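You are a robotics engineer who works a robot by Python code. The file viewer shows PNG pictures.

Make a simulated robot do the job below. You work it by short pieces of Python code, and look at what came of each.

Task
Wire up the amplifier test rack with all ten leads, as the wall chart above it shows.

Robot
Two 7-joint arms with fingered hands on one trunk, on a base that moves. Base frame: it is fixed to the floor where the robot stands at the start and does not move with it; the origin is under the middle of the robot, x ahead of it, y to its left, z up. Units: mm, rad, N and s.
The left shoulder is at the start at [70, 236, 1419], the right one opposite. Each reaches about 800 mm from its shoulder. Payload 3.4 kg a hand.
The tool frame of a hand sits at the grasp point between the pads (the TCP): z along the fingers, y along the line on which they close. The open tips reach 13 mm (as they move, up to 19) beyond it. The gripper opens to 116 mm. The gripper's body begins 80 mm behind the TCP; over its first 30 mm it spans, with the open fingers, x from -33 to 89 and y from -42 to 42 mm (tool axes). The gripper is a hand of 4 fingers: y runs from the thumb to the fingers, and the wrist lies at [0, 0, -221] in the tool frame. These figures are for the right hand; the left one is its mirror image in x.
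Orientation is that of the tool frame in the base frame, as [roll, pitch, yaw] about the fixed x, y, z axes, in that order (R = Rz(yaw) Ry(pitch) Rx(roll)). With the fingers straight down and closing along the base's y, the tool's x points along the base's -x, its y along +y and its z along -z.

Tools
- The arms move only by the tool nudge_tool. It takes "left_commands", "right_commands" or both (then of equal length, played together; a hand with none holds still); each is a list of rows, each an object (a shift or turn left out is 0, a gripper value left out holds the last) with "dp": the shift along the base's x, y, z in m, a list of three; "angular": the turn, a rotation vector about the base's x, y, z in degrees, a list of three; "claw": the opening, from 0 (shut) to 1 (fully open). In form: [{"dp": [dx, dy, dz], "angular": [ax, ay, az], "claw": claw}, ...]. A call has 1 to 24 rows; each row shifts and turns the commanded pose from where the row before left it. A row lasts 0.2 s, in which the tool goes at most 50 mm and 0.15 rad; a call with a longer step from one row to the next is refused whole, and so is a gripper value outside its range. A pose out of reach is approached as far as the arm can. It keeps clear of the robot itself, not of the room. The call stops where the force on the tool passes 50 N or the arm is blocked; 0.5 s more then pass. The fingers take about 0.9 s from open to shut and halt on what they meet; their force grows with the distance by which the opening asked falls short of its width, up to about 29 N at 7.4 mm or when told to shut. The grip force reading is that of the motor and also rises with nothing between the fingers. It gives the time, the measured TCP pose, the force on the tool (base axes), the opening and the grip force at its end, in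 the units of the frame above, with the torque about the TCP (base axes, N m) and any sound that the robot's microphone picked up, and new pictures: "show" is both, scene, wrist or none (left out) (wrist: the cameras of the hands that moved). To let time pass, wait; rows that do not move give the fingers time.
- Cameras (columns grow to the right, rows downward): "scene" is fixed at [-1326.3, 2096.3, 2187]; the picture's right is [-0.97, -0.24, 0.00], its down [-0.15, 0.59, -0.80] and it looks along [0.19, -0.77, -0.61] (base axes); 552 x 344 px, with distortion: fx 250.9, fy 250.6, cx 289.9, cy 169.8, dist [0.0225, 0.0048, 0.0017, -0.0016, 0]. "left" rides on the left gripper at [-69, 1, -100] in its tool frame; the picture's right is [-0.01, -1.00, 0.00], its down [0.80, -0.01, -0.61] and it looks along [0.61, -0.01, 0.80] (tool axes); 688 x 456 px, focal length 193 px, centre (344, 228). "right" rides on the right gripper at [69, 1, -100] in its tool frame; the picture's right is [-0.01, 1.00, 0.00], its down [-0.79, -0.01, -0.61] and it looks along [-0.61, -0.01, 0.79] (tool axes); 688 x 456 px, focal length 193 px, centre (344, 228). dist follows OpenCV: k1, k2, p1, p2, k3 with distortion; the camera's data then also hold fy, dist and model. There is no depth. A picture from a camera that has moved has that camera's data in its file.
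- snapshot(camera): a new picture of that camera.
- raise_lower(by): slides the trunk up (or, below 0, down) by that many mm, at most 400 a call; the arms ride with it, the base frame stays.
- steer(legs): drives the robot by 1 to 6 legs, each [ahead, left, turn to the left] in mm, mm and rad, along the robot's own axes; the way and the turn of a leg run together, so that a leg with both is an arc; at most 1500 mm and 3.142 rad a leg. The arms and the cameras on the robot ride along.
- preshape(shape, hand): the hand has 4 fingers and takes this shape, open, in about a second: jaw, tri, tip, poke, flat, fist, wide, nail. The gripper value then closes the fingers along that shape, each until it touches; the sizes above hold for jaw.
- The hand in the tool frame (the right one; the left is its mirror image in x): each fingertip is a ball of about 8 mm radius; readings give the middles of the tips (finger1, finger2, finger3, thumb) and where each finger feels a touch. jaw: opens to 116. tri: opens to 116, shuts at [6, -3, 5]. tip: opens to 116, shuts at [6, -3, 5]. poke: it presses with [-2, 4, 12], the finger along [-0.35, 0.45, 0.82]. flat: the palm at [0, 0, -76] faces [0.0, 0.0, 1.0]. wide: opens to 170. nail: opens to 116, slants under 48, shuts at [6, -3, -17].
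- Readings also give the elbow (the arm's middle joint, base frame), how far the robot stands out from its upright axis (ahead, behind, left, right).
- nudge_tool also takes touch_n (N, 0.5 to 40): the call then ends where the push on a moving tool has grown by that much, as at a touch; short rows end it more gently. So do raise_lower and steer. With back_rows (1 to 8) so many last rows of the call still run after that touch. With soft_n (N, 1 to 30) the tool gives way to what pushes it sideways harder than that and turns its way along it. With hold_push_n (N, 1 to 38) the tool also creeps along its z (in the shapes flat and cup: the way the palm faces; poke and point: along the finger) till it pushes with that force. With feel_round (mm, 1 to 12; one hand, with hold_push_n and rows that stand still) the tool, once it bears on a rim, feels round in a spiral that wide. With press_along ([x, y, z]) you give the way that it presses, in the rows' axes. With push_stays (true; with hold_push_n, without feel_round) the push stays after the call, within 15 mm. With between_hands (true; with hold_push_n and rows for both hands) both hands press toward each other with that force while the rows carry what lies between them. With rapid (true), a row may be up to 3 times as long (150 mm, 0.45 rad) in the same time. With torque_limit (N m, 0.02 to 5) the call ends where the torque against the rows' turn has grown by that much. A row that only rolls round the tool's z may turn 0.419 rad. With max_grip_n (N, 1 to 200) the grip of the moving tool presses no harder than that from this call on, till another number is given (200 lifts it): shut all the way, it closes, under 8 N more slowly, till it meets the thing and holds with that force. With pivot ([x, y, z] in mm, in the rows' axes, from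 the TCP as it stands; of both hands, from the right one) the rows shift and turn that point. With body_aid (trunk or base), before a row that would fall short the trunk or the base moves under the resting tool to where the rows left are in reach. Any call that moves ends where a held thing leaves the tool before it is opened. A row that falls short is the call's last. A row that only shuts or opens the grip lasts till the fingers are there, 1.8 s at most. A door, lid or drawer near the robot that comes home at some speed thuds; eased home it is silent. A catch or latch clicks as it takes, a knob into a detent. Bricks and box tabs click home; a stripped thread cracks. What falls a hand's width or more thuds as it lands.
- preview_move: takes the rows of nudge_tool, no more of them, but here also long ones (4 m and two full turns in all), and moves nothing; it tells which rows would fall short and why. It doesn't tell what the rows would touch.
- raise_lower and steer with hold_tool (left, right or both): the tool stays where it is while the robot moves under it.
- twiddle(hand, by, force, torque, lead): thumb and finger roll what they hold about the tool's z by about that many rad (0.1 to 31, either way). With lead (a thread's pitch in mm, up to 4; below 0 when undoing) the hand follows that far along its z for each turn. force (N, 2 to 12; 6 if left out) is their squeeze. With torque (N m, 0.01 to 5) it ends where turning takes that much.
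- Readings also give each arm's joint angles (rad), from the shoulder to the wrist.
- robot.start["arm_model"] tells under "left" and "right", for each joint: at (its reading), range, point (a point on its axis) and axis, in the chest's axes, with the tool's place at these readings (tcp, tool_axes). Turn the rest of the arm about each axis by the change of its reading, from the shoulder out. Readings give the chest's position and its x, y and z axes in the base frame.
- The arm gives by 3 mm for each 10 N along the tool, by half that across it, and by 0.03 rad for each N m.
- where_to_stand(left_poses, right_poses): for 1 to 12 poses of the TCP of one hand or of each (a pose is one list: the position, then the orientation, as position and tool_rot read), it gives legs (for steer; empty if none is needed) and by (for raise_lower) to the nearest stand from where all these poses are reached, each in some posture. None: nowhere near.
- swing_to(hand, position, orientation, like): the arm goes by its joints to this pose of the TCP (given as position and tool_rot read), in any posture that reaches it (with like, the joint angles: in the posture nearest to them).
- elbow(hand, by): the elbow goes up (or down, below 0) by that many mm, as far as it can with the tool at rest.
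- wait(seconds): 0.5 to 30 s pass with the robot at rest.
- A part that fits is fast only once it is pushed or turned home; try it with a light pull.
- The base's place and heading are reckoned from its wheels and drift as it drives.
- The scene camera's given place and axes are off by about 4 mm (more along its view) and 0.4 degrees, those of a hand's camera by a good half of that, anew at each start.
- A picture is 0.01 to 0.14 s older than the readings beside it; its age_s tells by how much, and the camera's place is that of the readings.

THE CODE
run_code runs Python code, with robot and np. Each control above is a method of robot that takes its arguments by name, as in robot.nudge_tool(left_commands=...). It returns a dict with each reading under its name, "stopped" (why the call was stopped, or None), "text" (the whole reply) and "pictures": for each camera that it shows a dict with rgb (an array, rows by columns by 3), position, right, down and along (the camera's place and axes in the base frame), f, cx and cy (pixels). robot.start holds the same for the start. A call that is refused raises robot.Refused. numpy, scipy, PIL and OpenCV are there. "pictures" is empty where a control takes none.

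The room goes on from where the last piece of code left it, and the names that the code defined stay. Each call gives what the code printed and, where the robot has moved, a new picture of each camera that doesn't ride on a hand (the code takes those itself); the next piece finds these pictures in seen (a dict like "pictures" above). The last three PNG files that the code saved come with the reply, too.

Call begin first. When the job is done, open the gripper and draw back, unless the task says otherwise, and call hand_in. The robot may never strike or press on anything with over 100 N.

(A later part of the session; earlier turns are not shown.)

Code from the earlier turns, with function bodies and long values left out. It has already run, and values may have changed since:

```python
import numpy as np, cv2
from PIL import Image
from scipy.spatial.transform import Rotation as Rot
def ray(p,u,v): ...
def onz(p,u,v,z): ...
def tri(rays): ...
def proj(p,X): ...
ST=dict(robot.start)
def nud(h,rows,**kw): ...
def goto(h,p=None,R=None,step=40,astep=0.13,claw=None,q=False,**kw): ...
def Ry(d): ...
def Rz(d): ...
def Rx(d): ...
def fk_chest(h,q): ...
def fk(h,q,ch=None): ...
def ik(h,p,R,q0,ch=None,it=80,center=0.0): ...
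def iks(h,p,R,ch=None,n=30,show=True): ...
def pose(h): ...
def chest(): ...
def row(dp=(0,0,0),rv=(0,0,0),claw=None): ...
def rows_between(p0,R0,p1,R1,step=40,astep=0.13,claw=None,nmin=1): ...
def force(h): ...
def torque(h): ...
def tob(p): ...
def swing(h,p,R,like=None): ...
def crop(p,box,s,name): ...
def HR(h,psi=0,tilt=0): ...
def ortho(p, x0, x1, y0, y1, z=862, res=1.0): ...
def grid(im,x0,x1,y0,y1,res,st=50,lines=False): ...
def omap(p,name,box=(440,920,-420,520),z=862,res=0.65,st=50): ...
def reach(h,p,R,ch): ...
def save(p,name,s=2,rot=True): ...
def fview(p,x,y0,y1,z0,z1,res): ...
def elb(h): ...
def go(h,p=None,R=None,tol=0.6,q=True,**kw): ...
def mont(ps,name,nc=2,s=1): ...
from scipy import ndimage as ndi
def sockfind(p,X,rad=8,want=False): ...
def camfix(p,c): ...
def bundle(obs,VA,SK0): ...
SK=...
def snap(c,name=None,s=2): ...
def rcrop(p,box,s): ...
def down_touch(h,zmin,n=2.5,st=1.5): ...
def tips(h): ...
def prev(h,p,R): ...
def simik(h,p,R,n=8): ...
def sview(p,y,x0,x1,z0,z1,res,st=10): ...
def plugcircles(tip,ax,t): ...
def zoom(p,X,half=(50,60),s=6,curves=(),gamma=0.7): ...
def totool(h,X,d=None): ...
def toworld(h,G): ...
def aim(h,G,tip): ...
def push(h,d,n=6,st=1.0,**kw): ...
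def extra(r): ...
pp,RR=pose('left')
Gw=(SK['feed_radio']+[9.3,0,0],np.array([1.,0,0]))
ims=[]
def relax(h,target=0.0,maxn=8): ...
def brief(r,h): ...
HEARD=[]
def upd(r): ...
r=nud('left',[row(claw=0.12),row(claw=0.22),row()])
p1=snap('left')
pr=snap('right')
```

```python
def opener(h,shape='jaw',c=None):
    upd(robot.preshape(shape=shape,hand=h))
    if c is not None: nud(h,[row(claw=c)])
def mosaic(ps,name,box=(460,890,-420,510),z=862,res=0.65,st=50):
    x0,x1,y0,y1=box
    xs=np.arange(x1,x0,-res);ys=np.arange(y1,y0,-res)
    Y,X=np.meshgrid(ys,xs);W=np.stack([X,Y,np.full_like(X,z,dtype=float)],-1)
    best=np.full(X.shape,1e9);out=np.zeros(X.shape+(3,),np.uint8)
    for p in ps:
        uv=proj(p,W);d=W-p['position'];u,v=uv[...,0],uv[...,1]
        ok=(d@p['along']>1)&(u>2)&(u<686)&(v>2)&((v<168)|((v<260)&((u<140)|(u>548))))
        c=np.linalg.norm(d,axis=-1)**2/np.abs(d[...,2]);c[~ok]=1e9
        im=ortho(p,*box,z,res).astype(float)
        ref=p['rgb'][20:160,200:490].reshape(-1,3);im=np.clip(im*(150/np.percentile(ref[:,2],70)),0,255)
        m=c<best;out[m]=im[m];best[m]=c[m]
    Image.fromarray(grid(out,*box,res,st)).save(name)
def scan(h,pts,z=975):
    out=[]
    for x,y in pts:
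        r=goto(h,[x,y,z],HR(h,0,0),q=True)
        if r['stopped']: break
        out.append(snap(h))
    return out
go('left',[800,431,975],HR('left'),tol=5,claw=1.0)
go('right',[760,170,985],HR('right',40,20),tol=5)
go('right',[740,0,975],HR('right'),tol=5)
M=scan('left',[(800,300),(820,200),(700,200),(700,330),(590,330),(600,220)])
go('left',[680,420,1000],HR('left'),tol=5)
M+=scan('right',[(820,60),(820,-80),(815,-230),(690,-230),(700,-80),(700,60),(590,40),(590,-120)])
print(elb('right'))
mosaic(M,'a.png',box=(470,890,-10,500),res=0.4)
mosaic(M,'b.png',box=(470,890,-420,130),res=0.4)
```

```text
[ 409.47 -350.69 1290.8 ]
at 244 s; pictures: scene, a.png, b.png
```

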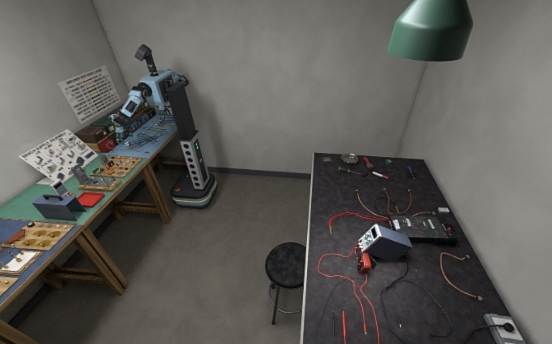

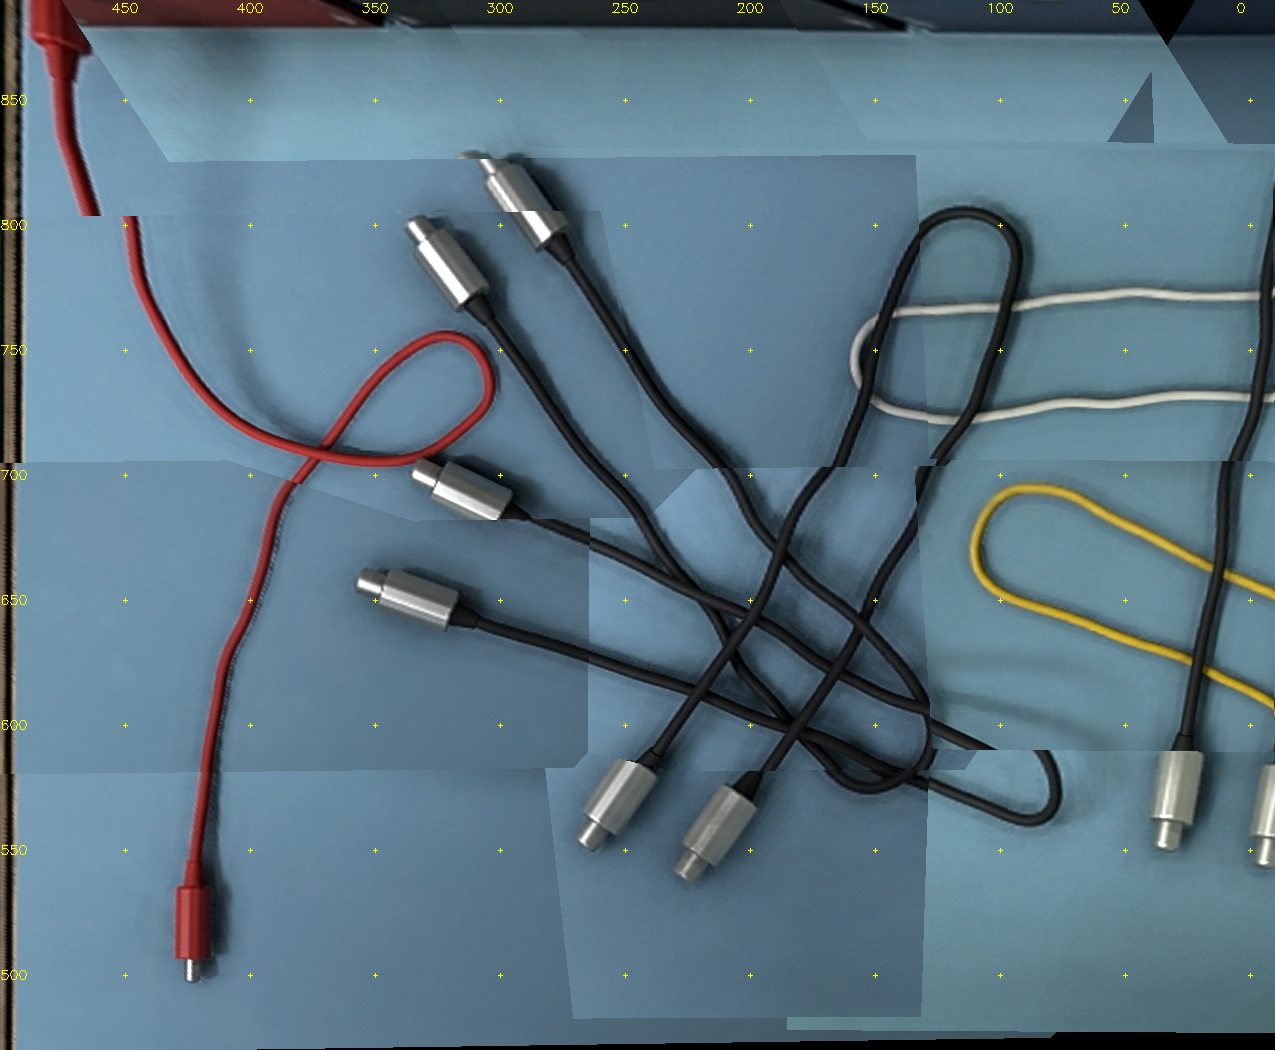

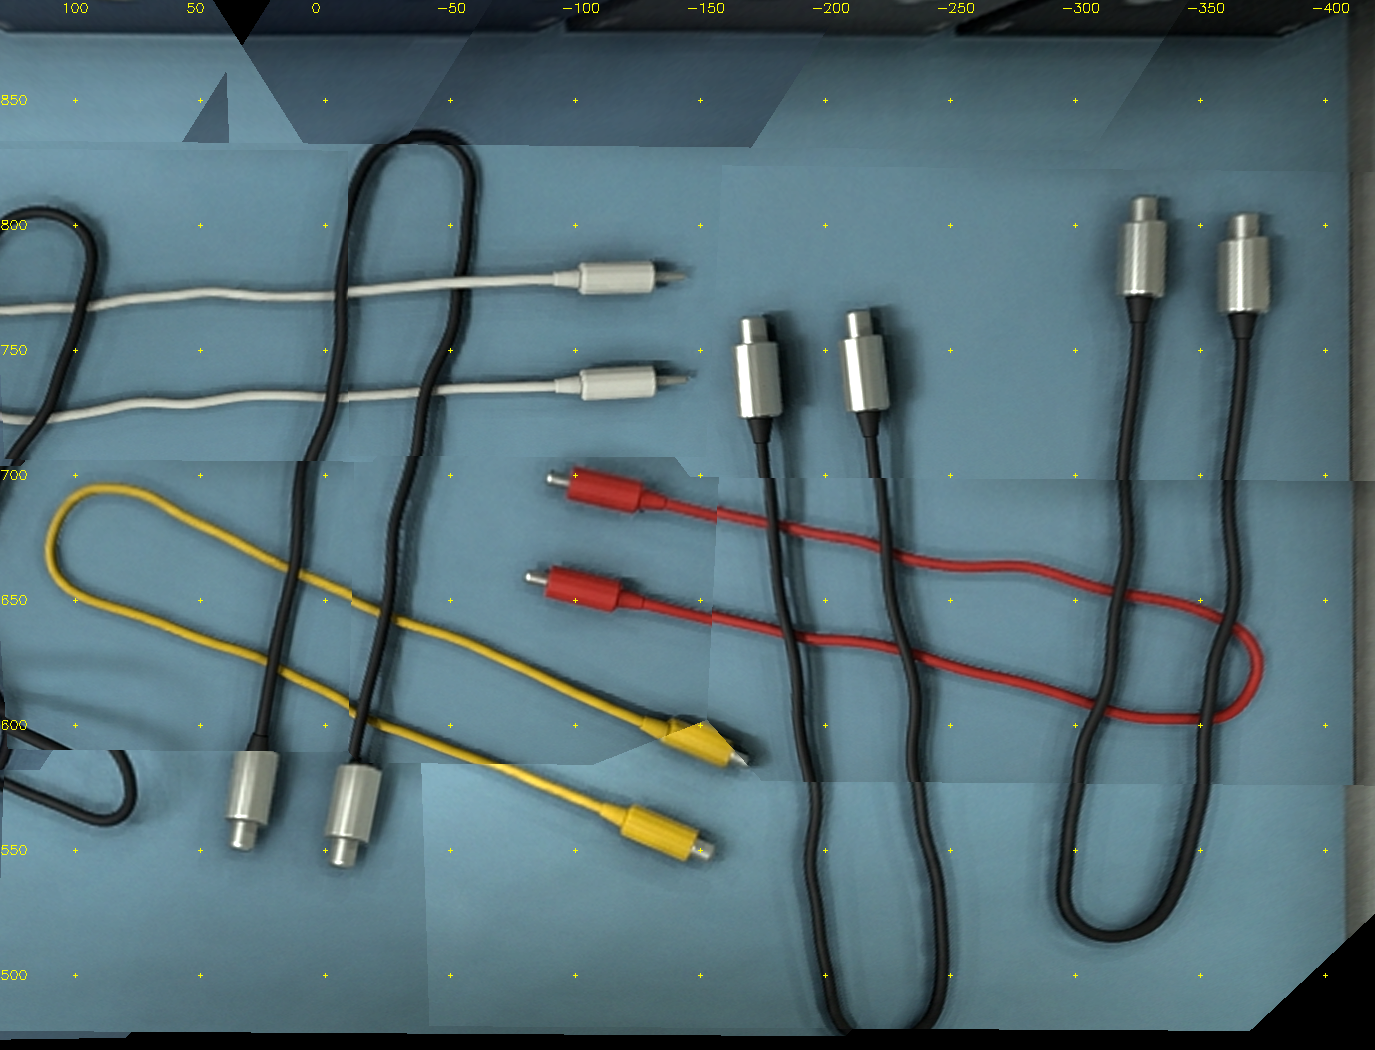

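```python
print(ST['stands out'],chest()[0])
def wallgap(): return chest()[0][1]-ST['stands out'][3]+415
print('gap',wallgap())
go('right',[720,-40,1000],HR('right'),tol=5,q=False);print('gap',wallgap())
go('left',[660,175,925],HR('left'),tol=5,q=False)
p=snap('left')
im=grid((255*(ortho(p,550,700,100,260,864,0.16)/255.)**0.5).astype(np.uint8),550,700,100,260,0.16,20)
Image.fromarray(im).save('a.png')
```

```text
[382.0, 263.0, 558.0, 551.0] [ 350.2   129.17 1418.5 ]
gap -6.828602186744035
right t 245.9  p [719.2 -40.7 999.2] z [ 0.  0. -1.] y [0. 1. 0.] F [-1.1 -0.2  0.3] w 115.7 g 0.0
   q [0.267, 0.634, -0.737, 1.984, 0.651, -1.709, -0.738] elbow [ 501. -254. 1200.]
gap 89.24502614338087
left t 248.6  p [659.6 174.4 926.1] z [ 0.01 -0.   -1.  ] y [ 0. -1.  0.] F [ 0.2 -0.7 -0.7] w 114.5 g 0.1
   q [0.284, 0.374, -1.094, 1.789, 0.417, -1.581, -0.471] elbow [ 506.  440. 1169.]
at 249 s; pictures: scene, a.png
```

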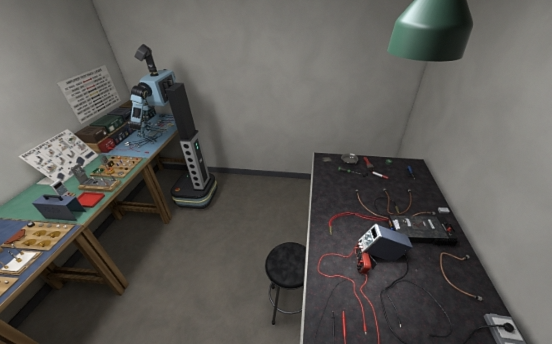

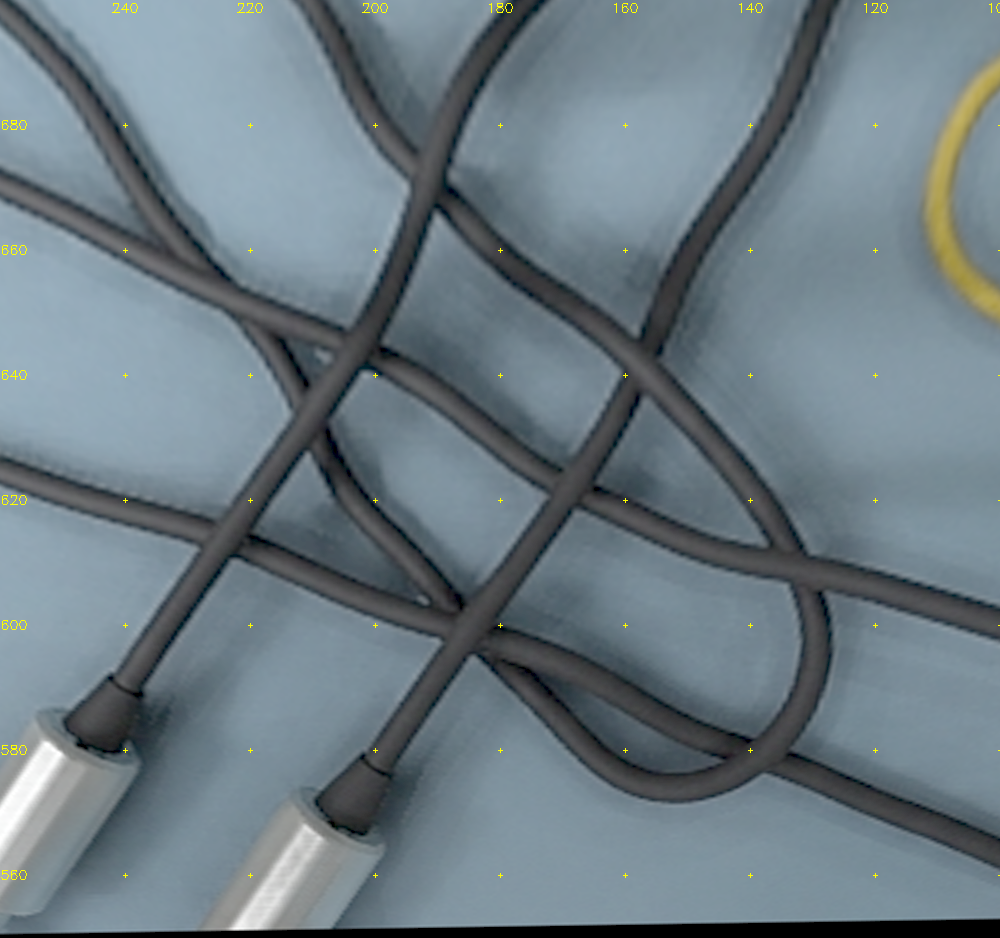

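```python
from scipy.optimize import minimize
ZT=859.0
PL={'dc':dict(r=6.1,L=28,pr=2.75,pl=9.3),'coax':dict(r=8.3,L=30,pr=4.8,pl=10),'jack':dict(r=6,L=29,pr=1.75,pl=13.5),'rca':dict(r=6,L=29,pr=3.5,pl=8)}
def nud(h,rows,**kw):
    r=None;i=0
    while i<len(rows):
        big=max(np.linalg.norm(x.get('dp',[0]))*1000+np.linalg.norm(x.get('angular',[0]))*3 for x in rows[i:i+24])
        n=24
        if h=='right' and big>6: n=3 if wallgap()<90 else 6
        r=upd(robot.nudge_tool(**{h+'_commands':rows[i:i+n]},**kw));i+=n
        if r['stopped']: break
        if h=='right' and big>6 and wallgap()<45:
            g0=wallgap();upd(robot.elbow(hand='right',by=-30));print('   elbow guard',round(g0),'->',round(wallgap()))
            if wallgap()<20 and i<len(rows): r['stopped']='wall guard';break
    return r
def dirv(psi,pitch=0): return np.array([np.cos(np.radians(psi))*np.cos(np.radians(pitch)),np.sin(np.radians(psi))*np.cos(np.radians(pitch)),np.sin(np.radians(pitch))])
def plugness(rgb):
    f=rgb.astype(np.float32);s=(f[...,2]-f[...,0])/(f[...,2]+f[...,0]+8)
    return np.clip((0.17-s)/0.12,0,1)*np.clip((f.max(-1)-32)/18,0,1)
def silh(p,tip,ax,t,u0,v0,n,s):
    m=PL[t];c=plugcircles(tip,ax,t);pin2=c[0]-ax*m['pl']
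    im=np.zeros((n*s,n*s),np.uint8)
    for pts in (np.vstack([c[0],pin2]),np.vstack([c[1],c[2]])):
        uv=((proj(p,pts)-[u0,v0])*s-0.5)*16
        cv2.fillConvexPoly(im,cv2.convexHull(uv.astype(np.int32)),255,cv2.LINE_AA,4)
    return im.astype(np.float32)/255
def fitplug(p,t,c,psi,z=None,rng=9,arng=12):
    "c: middle of the body"
    m=PL[t];z=ZT+m['r'] if z is None else z;n=110;s=3
    u,v=proj(p,[c[0],c[1],z]);u0,v0=int(u)-n//2,int(v)-n//2
    g=(np.arange(n*s)+0.5)/s-0.5
    Pn=cv2.remap(plugness(p['rgb']),*[a.astype(np.float32) for a in np.meshgrid(g+u0,g+v0)],cv2.INTER_LINEAR)
    def sc(x):
        ax=dirv(x[2]);S=silh(p,np.array([x[0],x[1],z])+ax*(m['L']/2+m['pl']),ax,t,u0,v0,n,s)
        Bk=cv2.GaussianBlur(S,(0,0),6)*(1-S)
        return -((S*Pn).sum()/(S.sum()+1e-6)-(Bk*Pn).sum()/(Bk.sum()+1e-6))
    best=min(([c[0]+a,c[1]+b,psi+d] for a in np.arange(-rng,rng+1,4.5) for b in np.arange(-rng,rng+1,4.5) for d in(-arng,0,arng)),key=sc)
    o=minimize(sc,best,method='Nelder-Mead',options=dict(initial_simplex=np.array(best)+np.vstack([np.zeros(3),np.diag([2,2,5])]),xatol=0.05,fatol=1e-4))
    x=o.x;ax=dirv(x[2]);C=np.array([x[0],x[1],z])
    return dict(c=C,psi=x[2],score=-o.fun,t=t,im=zoom(p,C,half=(55,55),s=5,curves=plugcircles(C+ax*(m['L']/2+m['pl']),ax,t)))
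def look(h,t,c,psi,z=905,z0=None):
    pos=np.r_[np.array(c[:2])-dirv(psi)[:2]*12,z]
    p0,R0=pose(h)
    if np.linalg.norm(p0[:2]-pos[:2])>25 or np.linalg.norm(Rot.from_matrix(HR(h,psi)@R0.T).as_rotvec())>0.4: travel(h,pos,psi)
    go(h,pos,HR(h,psi),tol=3)
    p=snap(h);f=fitplug(p,t,c,psi,z0);f['p']=p
    print('plug',f['c'],round(f['psi'],1),'score',round(f['score'],2));return f
PSI={'left':0,'right':0}
def curpsi(h):
    R=pose(h)[1];x=R[:,0]*(-1 if h=='right' else 1);a=np.degrees(np.arctan2(x[1],x[0]))
    q7=ST[h+'_joint angles'][6];est=np.degrees(q7+1.1)*(1 if h=='left' else -1)
    return a+360*round((est-a)/360)
def travel(h,pos,psi,zs=955,step=35,astep=0.13,tilt=0):
    "rise, cross with the turn unwrapped, stay at height"
    p0,R0=pose(h);z=max(zs,p0[2] if p0[2]<zs+60 else zs,pos[2])
    if p0[2]<z-8: goto(h,[p0[0],p0[1],z],R0,q=True,step=step)
    p0,R0=pose(h);a0=curpsi(h);n=int(max(1,np.ceil(abs(psi-a0)/80)));rows=[];pa,Ra=p0,R0
    for i in range(1,n+1):
        pb=p0+(np.r_[pos[:2],z]-p0)*i/n;Rb=HR(h,a0+(psi-a0)*i/n,tilt)
        rows+=rows_between(pa,Ra,pb,Rb,step,astep);pa,Ra=pb,Rb
    r=nud(h,rows)
    if r['stopped']: brief(r,h);raise RuntimeError('stopped')
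    return r
go('left',[720,400,1000],HR('left'),tol=5)
f=look('right','jack',(780,-117),-88);print(wallgap(),ST['right_joint angles'])
Image.fromarray(f['im']).save('a.png');save(f['p'],'b.png',1.5)
```

```text
plug [ 779.01 -117.66  865.  ] -88.1 score 0.69
152.54195901265325 [0.178, 0.365, -0.403, 1.492, 0.403, -1.524, 0.305]
at 256 s; pictures: scene, a.png, b.png
```

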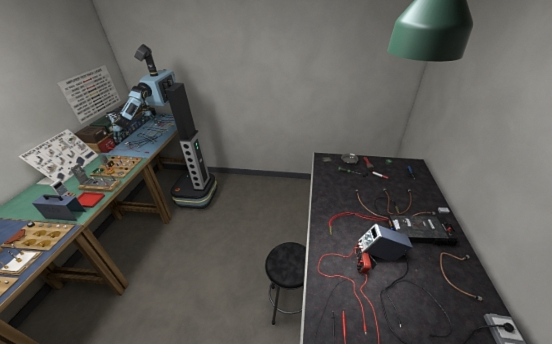

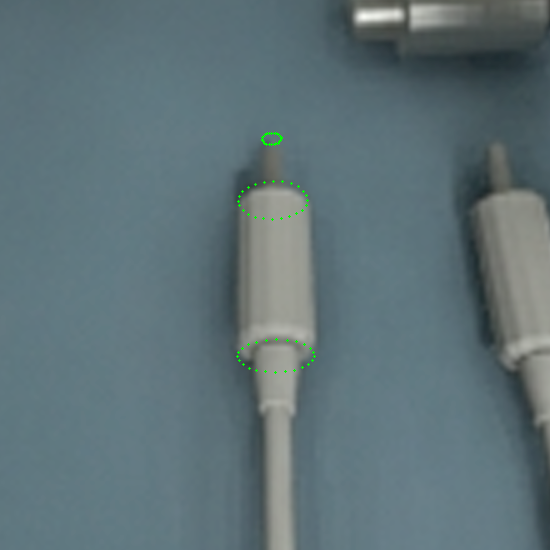

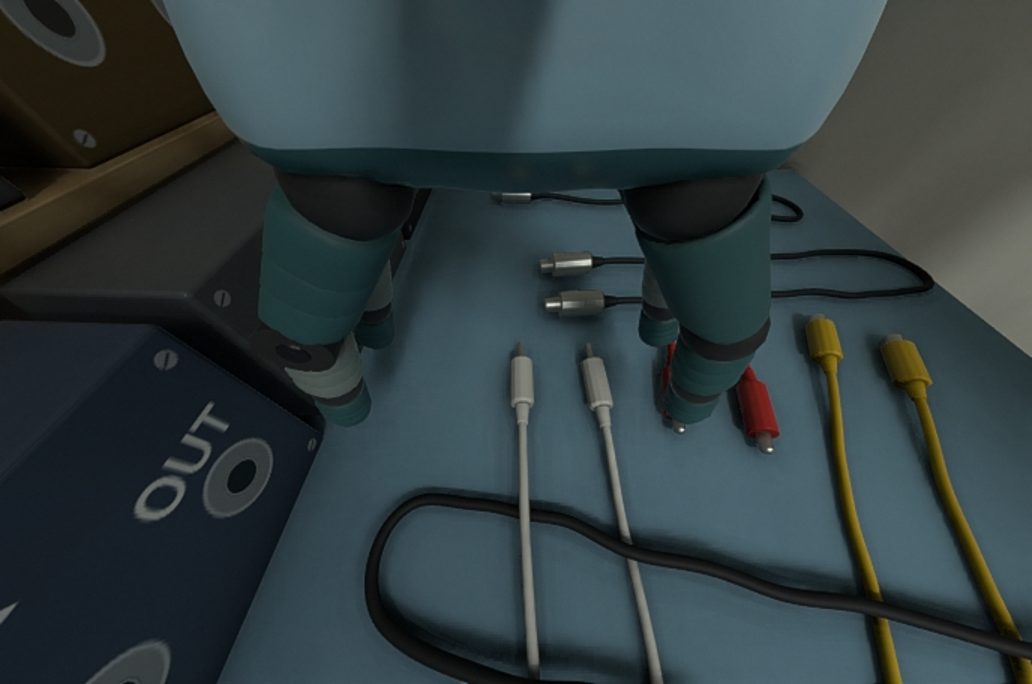

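```python
def handzoom(p,s=4): return (255*(rcrop(p,(289,125,399,275),s)/255.)**0.75).astype(np.uint8)
def pick(h,f,back=5,grip=12,op=None,shape='nail',lift=25,side=0):
    t=f['t'];m=PL[t];psi=f['psi'];ax=dirv(psi)
    P=f['c']-ax*(back+19)+dirv(psi+90)*side
    op=(2*m['r']+9)/116 if op is None else op
    if ST[h+'_shape']!=shape: upd(robot.preshape(shape=shape,hand=h))
    zc=ZT-7.8 if shape=='nail' else ZT+14
    nud(h,[row(claw=op)])
    go(h,[P[0],P[1],zc+22],HR(h,psi),tol=1.0,step=15)
    p0=snap(h)
    r=nud(h,[row([0,0,-2.5])]*10,touch_n=3);brief(r,h)
    r=nud(h,[row()]*4,hold_push_n=4);brief(r,h);print('   touch',ST.get(h+'_touch'))
    p1=snap(h)
    if pose(h)[0][2]>zc+3.5:
        print('NOT ON THE MAT');mont([handzoom(x) for x in(p0,p1)],'a.png',3);return False
    return grab(h,grip,lift,[p1])
def grab(h,grip=12,lift=25,ims=()):
    r=nud(h,[row(claw=0.0)]+[row()]*2,max_grip_n=grip,hold_push_n=4);brief(r,h);tips(h)
    p2=snap(h)
    r=nud(h,[row([0,0,lift/5])]*5);brief(r,h);tips(h)
    p3=snap(h)
    mont([handzoom(x) for x in list(ims)+[p2,p3]],'a.png',3)
    return ST.get(h+'_touch') is not None
pick('right',f)
```

```text
right t 263.2 STOP:stopped in row 10 (right hand): the force on the tool changed by as much as was asked p [778.3 -95.2 851.4] z [ 0. -0. -1.] y [1.   0.03 0.  ] F [-0.4  0.5  0.1] w 21.2 g 0.0
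right t 264.2  p [777.7 -95.5 851.2] z [ 0. -0. -1.] y [1.   0.03 0.  ] F [ 0.8 -0.8  4.4] w 21.6 g 0.0
   touch [[18.8, 16.0, -7.8], [-17.6, 16.3, -8.2], [-18.0, -15.7, -8.2], [19.2, -16.7, -7.8]]
right t 265.4  p [776.8 -94.1 852.2] z [ 0.  0. -1.] y [1.   0.03 0.  ] F [0.  0.2 3.4] w 2.3 g 12.0
   tips [[19.3, 9.1, -17.1], [-18.7, 12.1, -17.2], [-18.8, -12.2, -17.5], [19.0, -8.4, -16.8]] touch [[18.2, 5.9, -7.5], [-18.0, 6.5, -17.4], [-19.1, -5.5, -17.8], [18.2, -4.7, -7.2]]
right t 267.2  p [777.  -94.8 874.9] z [ 0. -0. -1.] y [1.   0.03 0.  ] F [ 0.2  1.5 -0.3] w 2.4 g 11.5
   tips [[18.5, 8.5, -18.5], [-18.7, 11.0, -17.5], [-18.8, -10.6, -18.2], [19.1, -7.6, -18.3]] touch [None, [-18.2, 6.4, -17.6], [-18.7, -5.4, -16.9], None]
at 267 s; pictures: scene, a.png
```

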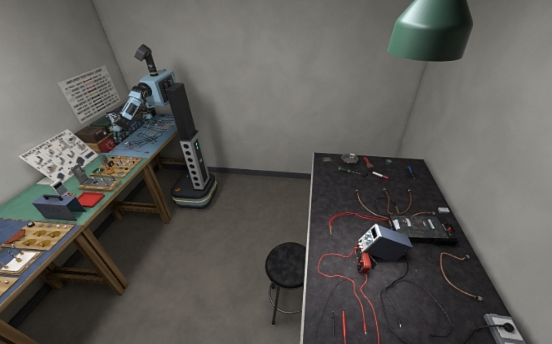

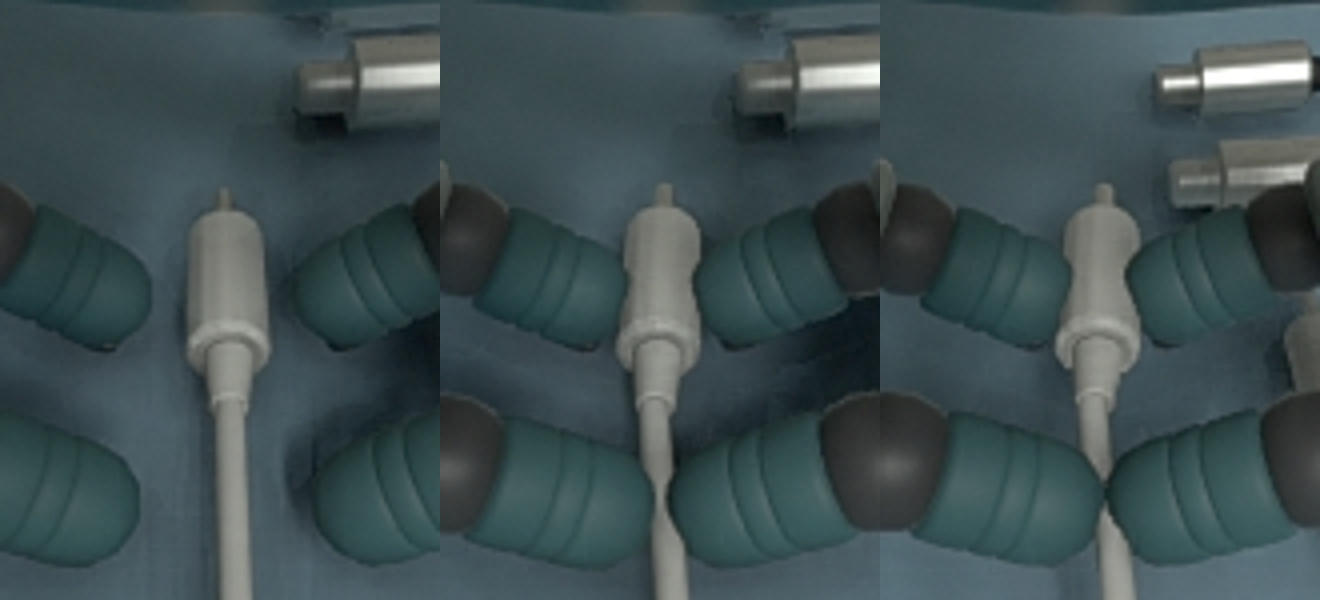

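```python
def path(h,pts,step=15,astep=0.09,tilt=0):
    p0,R0=pose(h);rows=[]
    for x,y,z,ps in pts:
        p1=np.array([x,y,z],float);R1=HR(h,ps,tilt);rows+=rows_between(p0,R0,p1,R1,step,astep);p0,R0=p1,R1
    r=nud(h,rows);brief(r,h);return r
def putdown(h,zmin=None,c=0.2):
    zc=ZT-7.8 if ST[h+'_shape']=='nail' else ZT+14
    p,R=pose(h);zmin=zc+1 if zmin is None else zmin
    if p[2]>zc+22: goto(h,[p[0],p[1],zc+18],R,step=15,q=True)
    r=down_touch(h,zmin,n=2.5,st=2)
    r=nud(h,[row(claw=c*0.7),row(claw=c),row()])
    r=nud(h,[row([0,0,8])]*3+[row([0,0,20])]*2);brief(r,h)
path('right',[(745,-80,878,-115),(718,-48,878,-148),(705,-9,874,-178)])
p=snap('right','b.png',1.5);tips('right')
```

```text
right t 276.1  p [706.4  -9.8 872.8] z [-0.01 -0.   -1.  ] y [ 0.04 -1.    0.  ] F [ 0.1 -1.4  0.2] w 2.4 g 12.2
   tips [[18.5, 8.5, -18.5], [-18.7, 11.0, -17.5], [-18.8, -10.6, -18.2], [19.1, -7.6, -18.3]] touch [None, [-17.8, 6.0, -17.8], [-19.2, -4.6, -18.3], None]
at 276 s; pictures: scene, b.png
```

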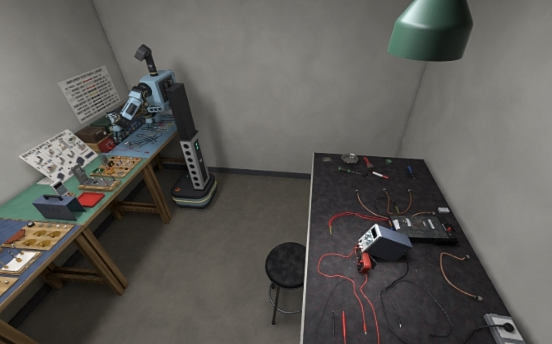

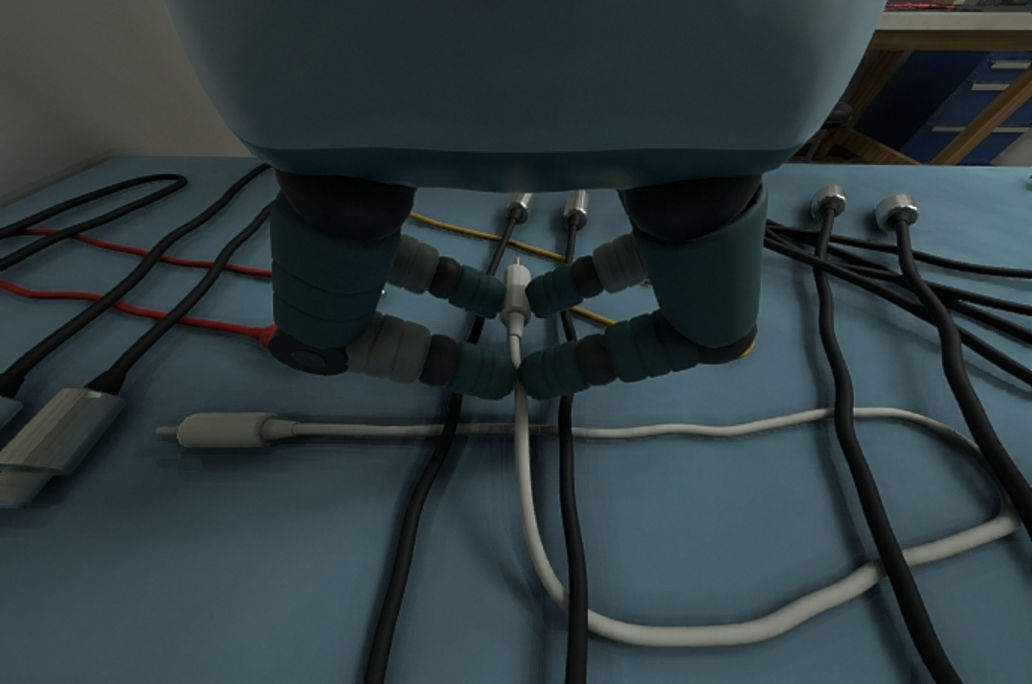

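```python
putdown('right',zmin=856,c=0.17)
f=look('right','coax',(570,-12),-186);print(wallgap(),ST['right_joint angles'])
Image.fromarray(f['im']).save('a.png');save(f['p'],'b.png',1.5)
```

```text
right t 281.1  p [704.2  -8.4 857.6] z [-0.01 -0.   -1.  ] y [ 0.04 -1.    0.  ] F [ 0.7  0.2 -0.5] w 2.4 g 11.8
right t 284.4  p [704.8  -9.5 920. ] z [-0.01 -0.   -1.  ] y [ 0.04 -1.    0.  ] F [-0.1 -0.4 -0.2] w 19.8 g 0.2
plug [560.54  -8.29 867.3 ] -193.2 score 0.69
253.28867745399563 [-0.6, -0.084, -0.276, 2.061, -0.225, -1.492, 1.873]
at 287 s; pictures: scene, a.png, b.png
```

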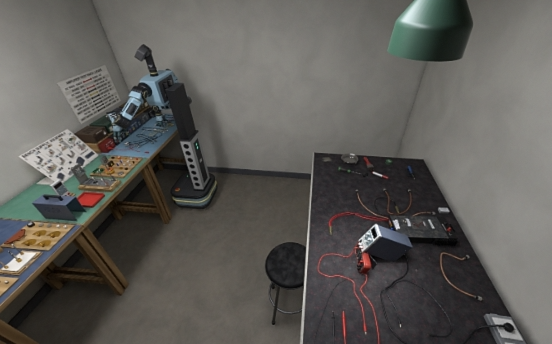

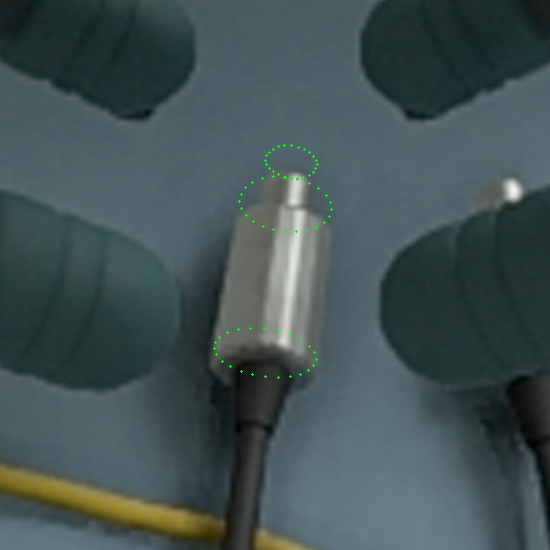

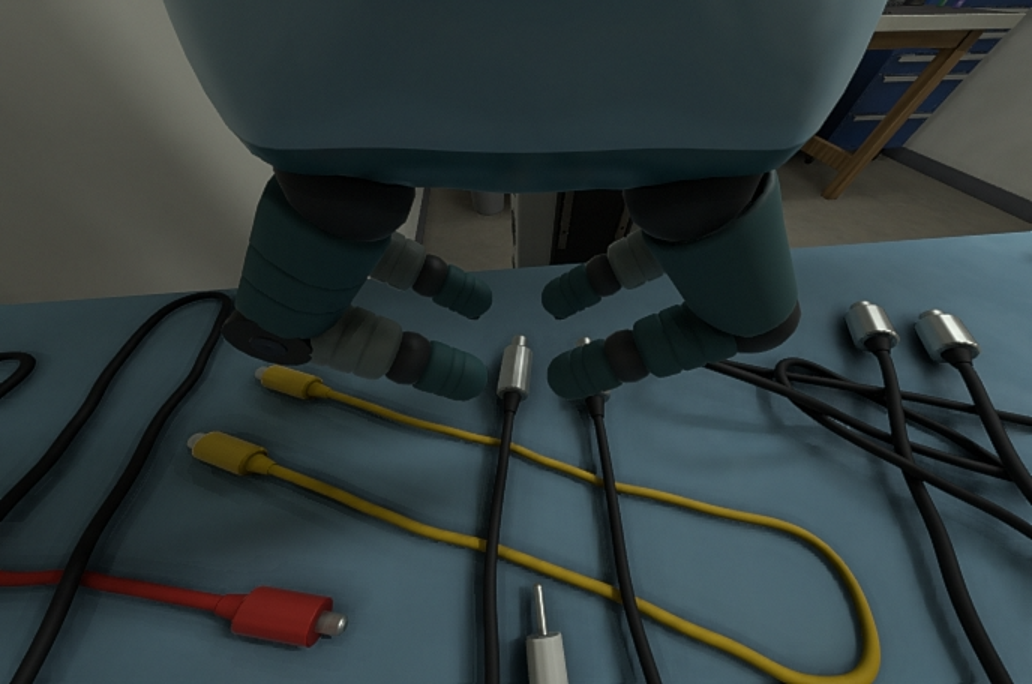

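```python
PL['coax']=dict(r=8.6,L=29,pr=4.9,pl=10.5)
def refine(p,t,C,psi,pitch=0,free='table'):
    "edge fit of the silhouette"
    m=PL[t];n=110;s=3
    u,v=proj(p,C);u0,v0=int(u)-n//2,int(v)-n//2
    g=(np.arange(n*s)+0.5)/s-0.5
    I=cv2.remap(p['rgb'].astype(np.float32),*[a.astype(np.float32) for a in np.meshgrid(g+u0,g+v0)],cv2.INTER_CUBIC)
    I=ndi.gaussian_filter(np.log(np.maximum(I,0)+25),(2.2,2.2,0))
    ch=np.dstack([I.mean(2),2.5*(I[...,2]-I[...,0]),2.5*(I[...,1]-I.mean(2))])
    gy,gx=np.gradient(ch,axis=(0,1))
    def sc(x):
        ax=dirv(x[2],pitch);S=silh(p,np.array([x[0],x[1],C[2]])+ax*(m['L']/2+m['pl']),ax,t,u0,v0,n,s)
        sy,sx=np.gradient(cv2.GaussianBlur(S,(0,0),1.0))
        e=np.sqrt(((gx*sx[...,None]+gy*sy[...,None])**2).sum(2))
        mag=np.hypot(sx,sy);return -np.minimum(e,0.06*mag).sum()/mag.sum()
    ax=dirv(psi);best=min(([C[0]+a*ax[0],C[1]+a*ax[1],psi] for a in np.arange(-8,8.1,1)),key=sc)
    o=minimize(sc,best,method='Nelder-Mead',options=dict(initial_simplex=np.array(best)+np.vstack([np.zeros(3),np.diag([1,1,3])]),xatol=0.05,fatol=1e-5))
    x=o.x;ax=dirv(x[2],pitch);C=np.array([x[0],x[1],C[2]])
    return dict(c=C,psi=x[2],score=-o.fun*10,t=t,im=zoom(p,C,half=(55,55),s=4,curves=plugcircles(C+ax*(m['L']/2+m['pl']),ax,t)))
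def plugness(rgb):
    f=rgb.astype(np.float32);s=(f[...,2]-f[...,0])/(f[...,2]+f[...,0]+8)
    bg=cv2.medianBlur(np.clip(s*400,0,255).astype(np.uint8),61)/400.;bg=np.maximum(bg,0.08)
    return (np.clip((0.75*bg-s)/(0.5*bg),0,1)*np.clip((f.max(-1)-32)/18,0,1)).astype(np.float32)
_fit=fitplug
def fitplug(p,t,c,psi,z=None):
    f=_fit(p,t,c,psi,z);g=refine(p,t,f['c'],f['psi']);print('  coarse',f['c'],round(f['psi'],1));return g
def look(h,t,c,psi,z=905,z0=None):
    pos=np.r_[np.array(c[:2])-dirv(psi)[:2]*12,z]
    p0,R0=pose(h)
    if ST[h+'_width']<100: nud(h,[row(claw=1.0)])
    if np.linalg.norm(p0[:2]-pos[:2])>25 or np.linalg.norm(Rot.from_matrix(HR(h,psi)@R0.T).as_rotvec())>0.4: travel(h,pos,psi)
    go(h,pos,HR(h,psi),tol=3)
    p=snap(h);f=fitplug(p,t,c,psi,z0);f['p']=p
    print('plug',f['c'],round(f['psi'],1),'score',round(f['score'],2));return f
upd(robot.preshape(shape='jaw',hand='right'))
f=look('right','coax',(565,-9),-191)
Image.fromarray(f['im']).save('b.png')
if abs(f['c'][0]-566)<3: pick('right',f,grip=15,shape='jaw')
```

```text
coarse [561.33  -9.24 867.6 ] -193.0
plug [565.64 -10.21 867.6 ] -193.0 score 0.49
right t 295.8 STOP:stopped in row 10 (right hand): the force on the tool changed by as much as was asked p [588.5 -15.2 876.2] z [-0.  0. -1.] y [-0.23 -0.97  0.  ] F [-0.1  0.4  1.4] w 26.4 g 0.0
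right t 296.9  p [588.6 -14.8 875.7] z [-0.  0. -1.] y [-0.23 -0.97 -0.  ] F [-0.5  0.2  5.2] w 26.5 g 0.0
   touch None
right t 298.6  p [587.8 -15.8 876. ] z [ 0.   -0.01 -1.  ] y [-0.22 -0.97  0.01] F [-0.5  0.1  1.4] w 13.8 g 15.4
   tips [[18.9, 0.4, 2.9], [-18.9, 11.7, 3.8], [-19.9, -15.2, 4.0], [18.7, -17.3, 2.5]] touch [None, [-18.8, 6.8, 4.5], [-17.7, -8.8, 4.6], None]
right t 300.0  p [589.1 -16.4 899.8] z [ 0.   -0.01 -1.  ] y [-0.22 -0.97  0.01] F [-0.2  0.6 -0.3] w 13.8 g 14.6
   tips [[18.9, 0.4, 2.9], [-18.9, 11.7, 3.8], [-19.9, -15.2, 4.0], [18.7, -17.3, 2.5]] touch [None, [-19.1, 6.1, 5.1], [-18.3, -9.5, 5.1], None]
at 300 s; pictures: scene, b.png, a.png
```

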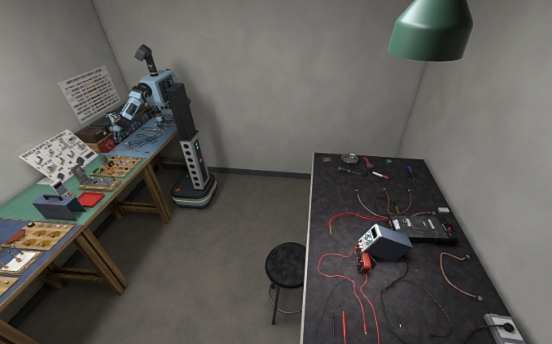

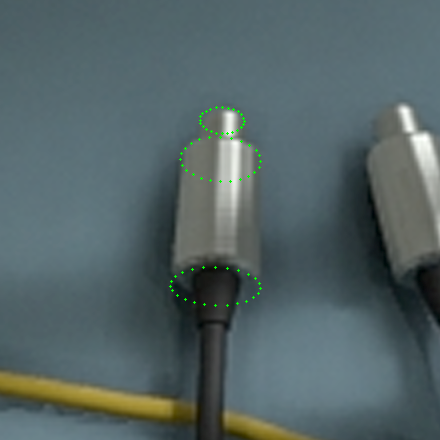

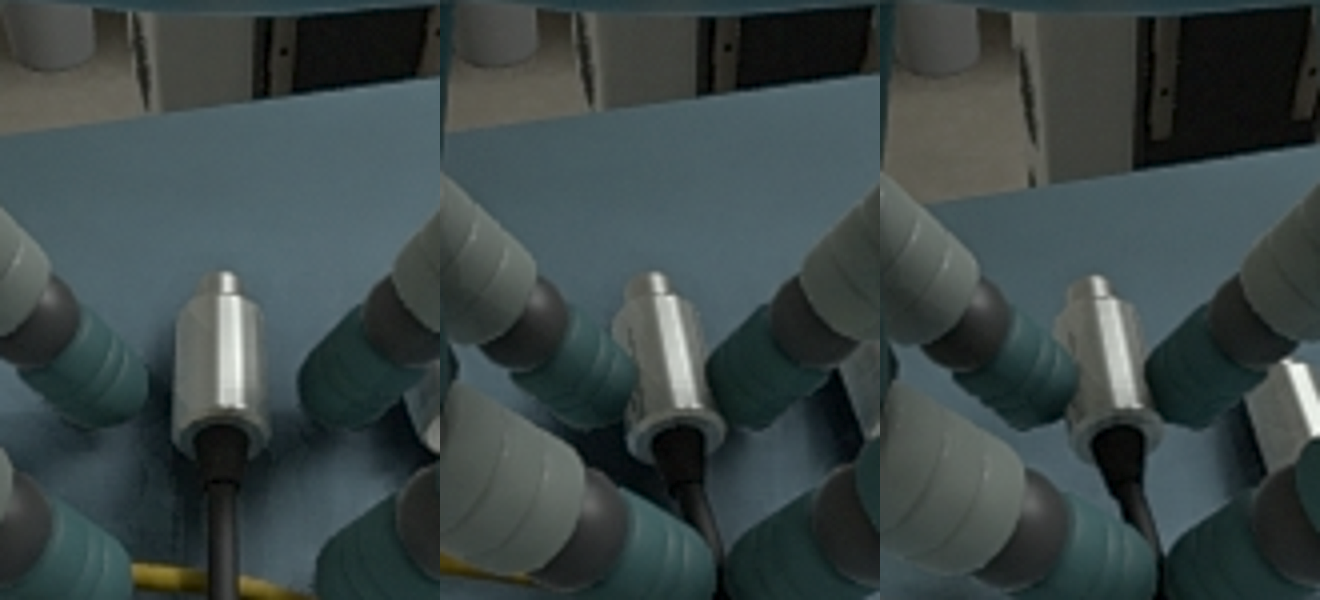

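```python
path('right',[(600,-20,935,-190),(630,-110,950,-160),(700,-200,945,-125),(790,-250,915,-95)],step=20,astep=0.1)
tips('right');print(wallgap())
p=snap('right','b.png',1.5)
```

```text
right t 307.6  p [ 788.9 -249.6  915. ] z [-0. -0. -1.] y [ 1.   -0.09 -0.  ] F [ 0.5  0.6 -0.4] w 9.8 g 13.6
   tips [[18.3, -0.2, 3.8], [-18.6, 4.8, 0.7], [-19.6, -7.3, 1.8], [18.5, -15.7, 3.6]] touch None
102.7880249532572
at 308 s; pictures: scene, b.png
```

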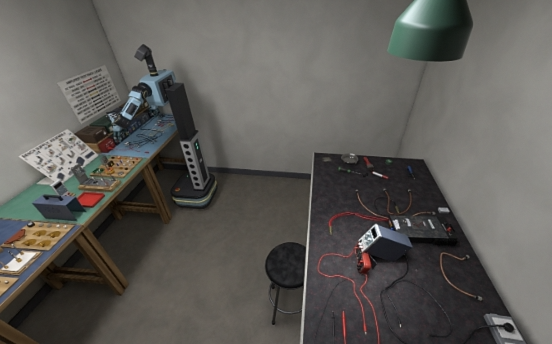

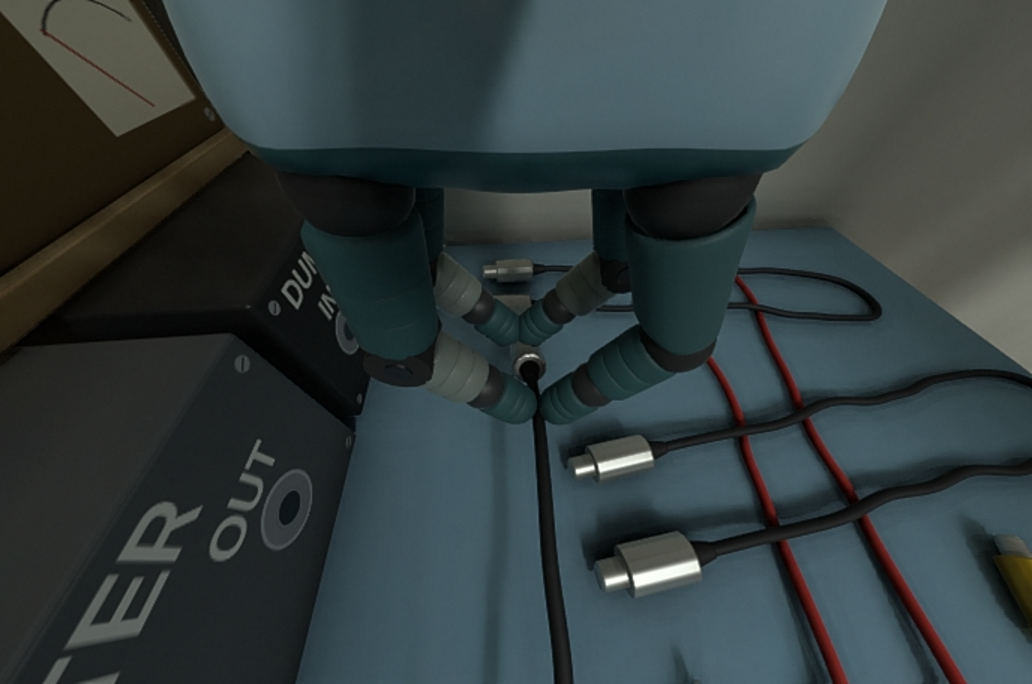

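```python
go('right',[792,-248,892],tol=3,step=8)
putdown('right',zmin=878,c=0.22)
p=snap('right','b.png',1.5)
f=look('right','coax',(575,29),-190)
Image.fromarray(f['im']).save('a.png');save(f['p'],'c.png',1.5)
```

```text
right t 312.4 STOP:stopped in row 4 (right hand): the force on the tool changed by as much as was asked p [ 792.9 -246.7  891.4] z [-0. -0. -1.] y [ 1.   -0.09 -0.  ] F [ 0.4 -0.7  2.4] w 8.3 g 15.0
right t 315.5  p [ 793.1 -247.3  954.5] z [-0. -0. -1.] y [ 1.   -0.09 -0.  ] F [ 0.1 -0.1  0.7] w 24.9 g 0.0
  coarse [566.62  29.95 867.6 ] -186.4
plug [571.76  29.34 867.6 ] -186.3 score 0.48
at 323 s; pictures: scene, b.png, a.png, c.png
```

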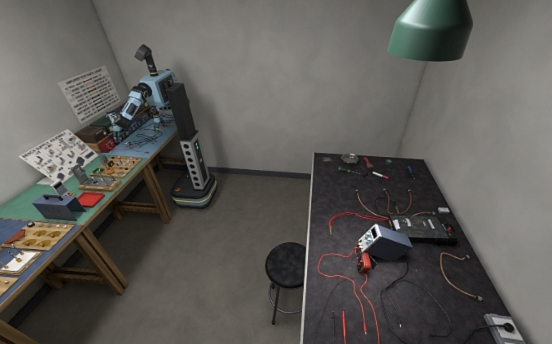

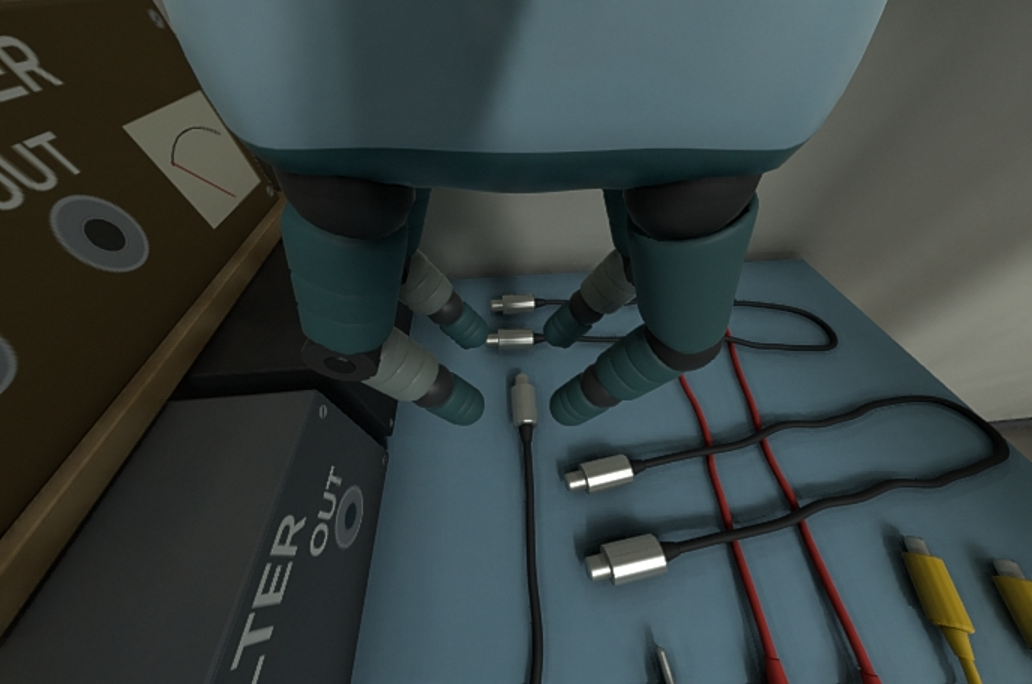

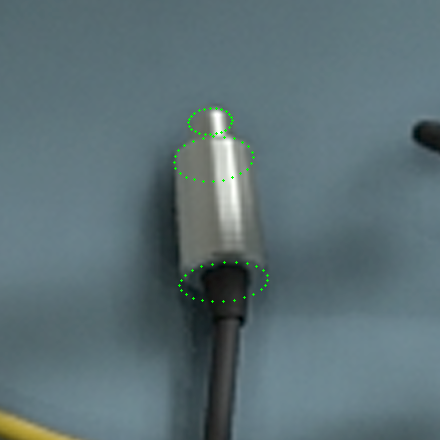

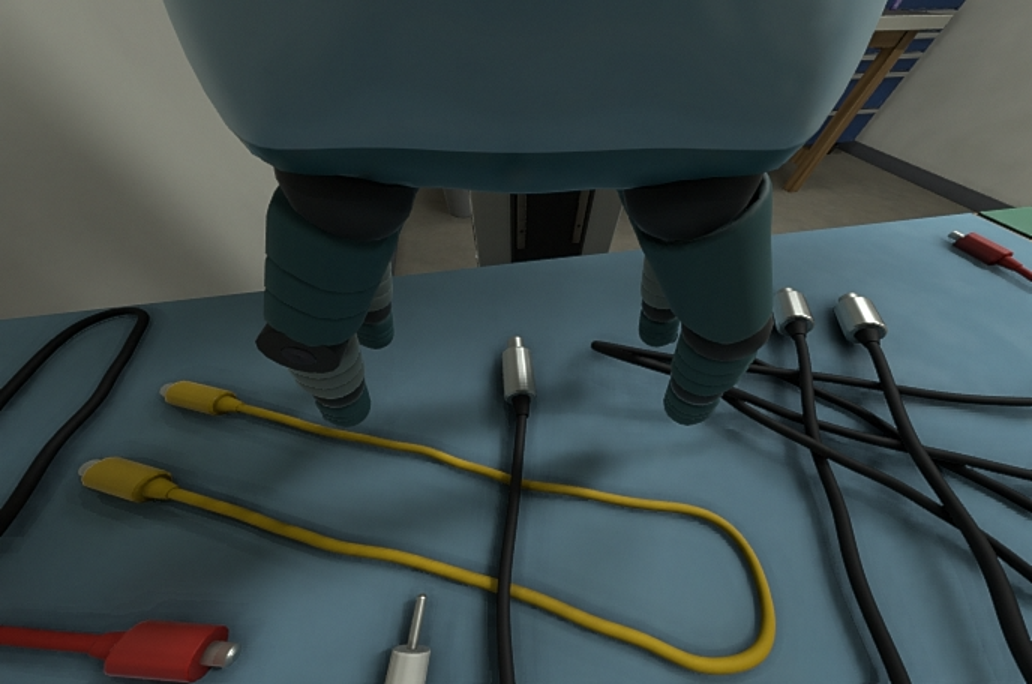

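```python
ok=pick('right',f,back=1,grip=12)
if ok:
    path('right',[(610,10,920,-182),(640,-100,930,-155),(700,-195,925,-122),(756,-254,890,-97)],step=20,astep=0.1)
    tips('right');print(wallgap())
    p=snap('right','b.png',1.5)
```

```text
right t 330.8 STOP:stopped in row 10 (right hand): the force on the tool changed by as much as was asked p [591.5  27.1 850.7] z [ 0.  0. -1.] y [-0.11 -0.99 -0.  ] F [0.3 0.1 0.9] w 26.4 g 0.1
right t 331.9  p [591.5  27.3 850.7] z [ 0.  0. -1.] y [-0.11 -0.99 -0.  ] F [ 0.1 -1.7  2.9] w 26.1 g 0.0
   touch [None, [-17.7, 20.3, -7.9], [-18.0, -19.2, -7.6], [18.7, -18.7, -8.7]]
right t 333.1  p [591.4  27.3 850.9] z [ 0.  0. -1.] y [-0.11 -0.99 -0.  ] F [-1.   0.6  8.7] w 4.3 g 5.8
   tips [[19.5, 10.7, -16.8], [-19.4, 14.3, -17.1], [-19.5, -15.1, -17.1], [19.4, -8.0, -17.1]] touch [[18.1, 6.9, -8.1], [-18.5, 7.8, -17.2], None, [17.1, -3.9, -7.8]]
right t 334.8  p [591.   27.1 875.8] z [ 0.  0. -1.] y [-0.11 -0.99 -0.  ] F [0.5 0.4 0.5] w 3.9 g 12.0
   tips [[19.7, 8.8, -18.0], [-18.7, 14.1, -17.9], [-19.4, -12.6, -18.5], [19.3, -6.6, -17.3]] touch [None, [-17.6, 8.0, -18.2], [-19.3, -8.0, -17.8], None]
right t 342.3  p [ 757.8 -254.7  888.9] z [-0.   -0.01 -1.  ] y [ 0.99 -0.12 -0.  ] F [-0.5 -0.1 -0.4] w 4.0 g 11.6
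   tips [[19.2, 9.2, -17.9], [-18.7, 14.1, -17.9], [-19.4, -12.6, -18.5], [19.3, -6.6, -17.3]] touch [None, [-18.2, 7.9, -18.2], [-18.8, -7.7, -17.9], None]
90.73183601027813
at 342 s; pictures: scene, a.png, b.png
```

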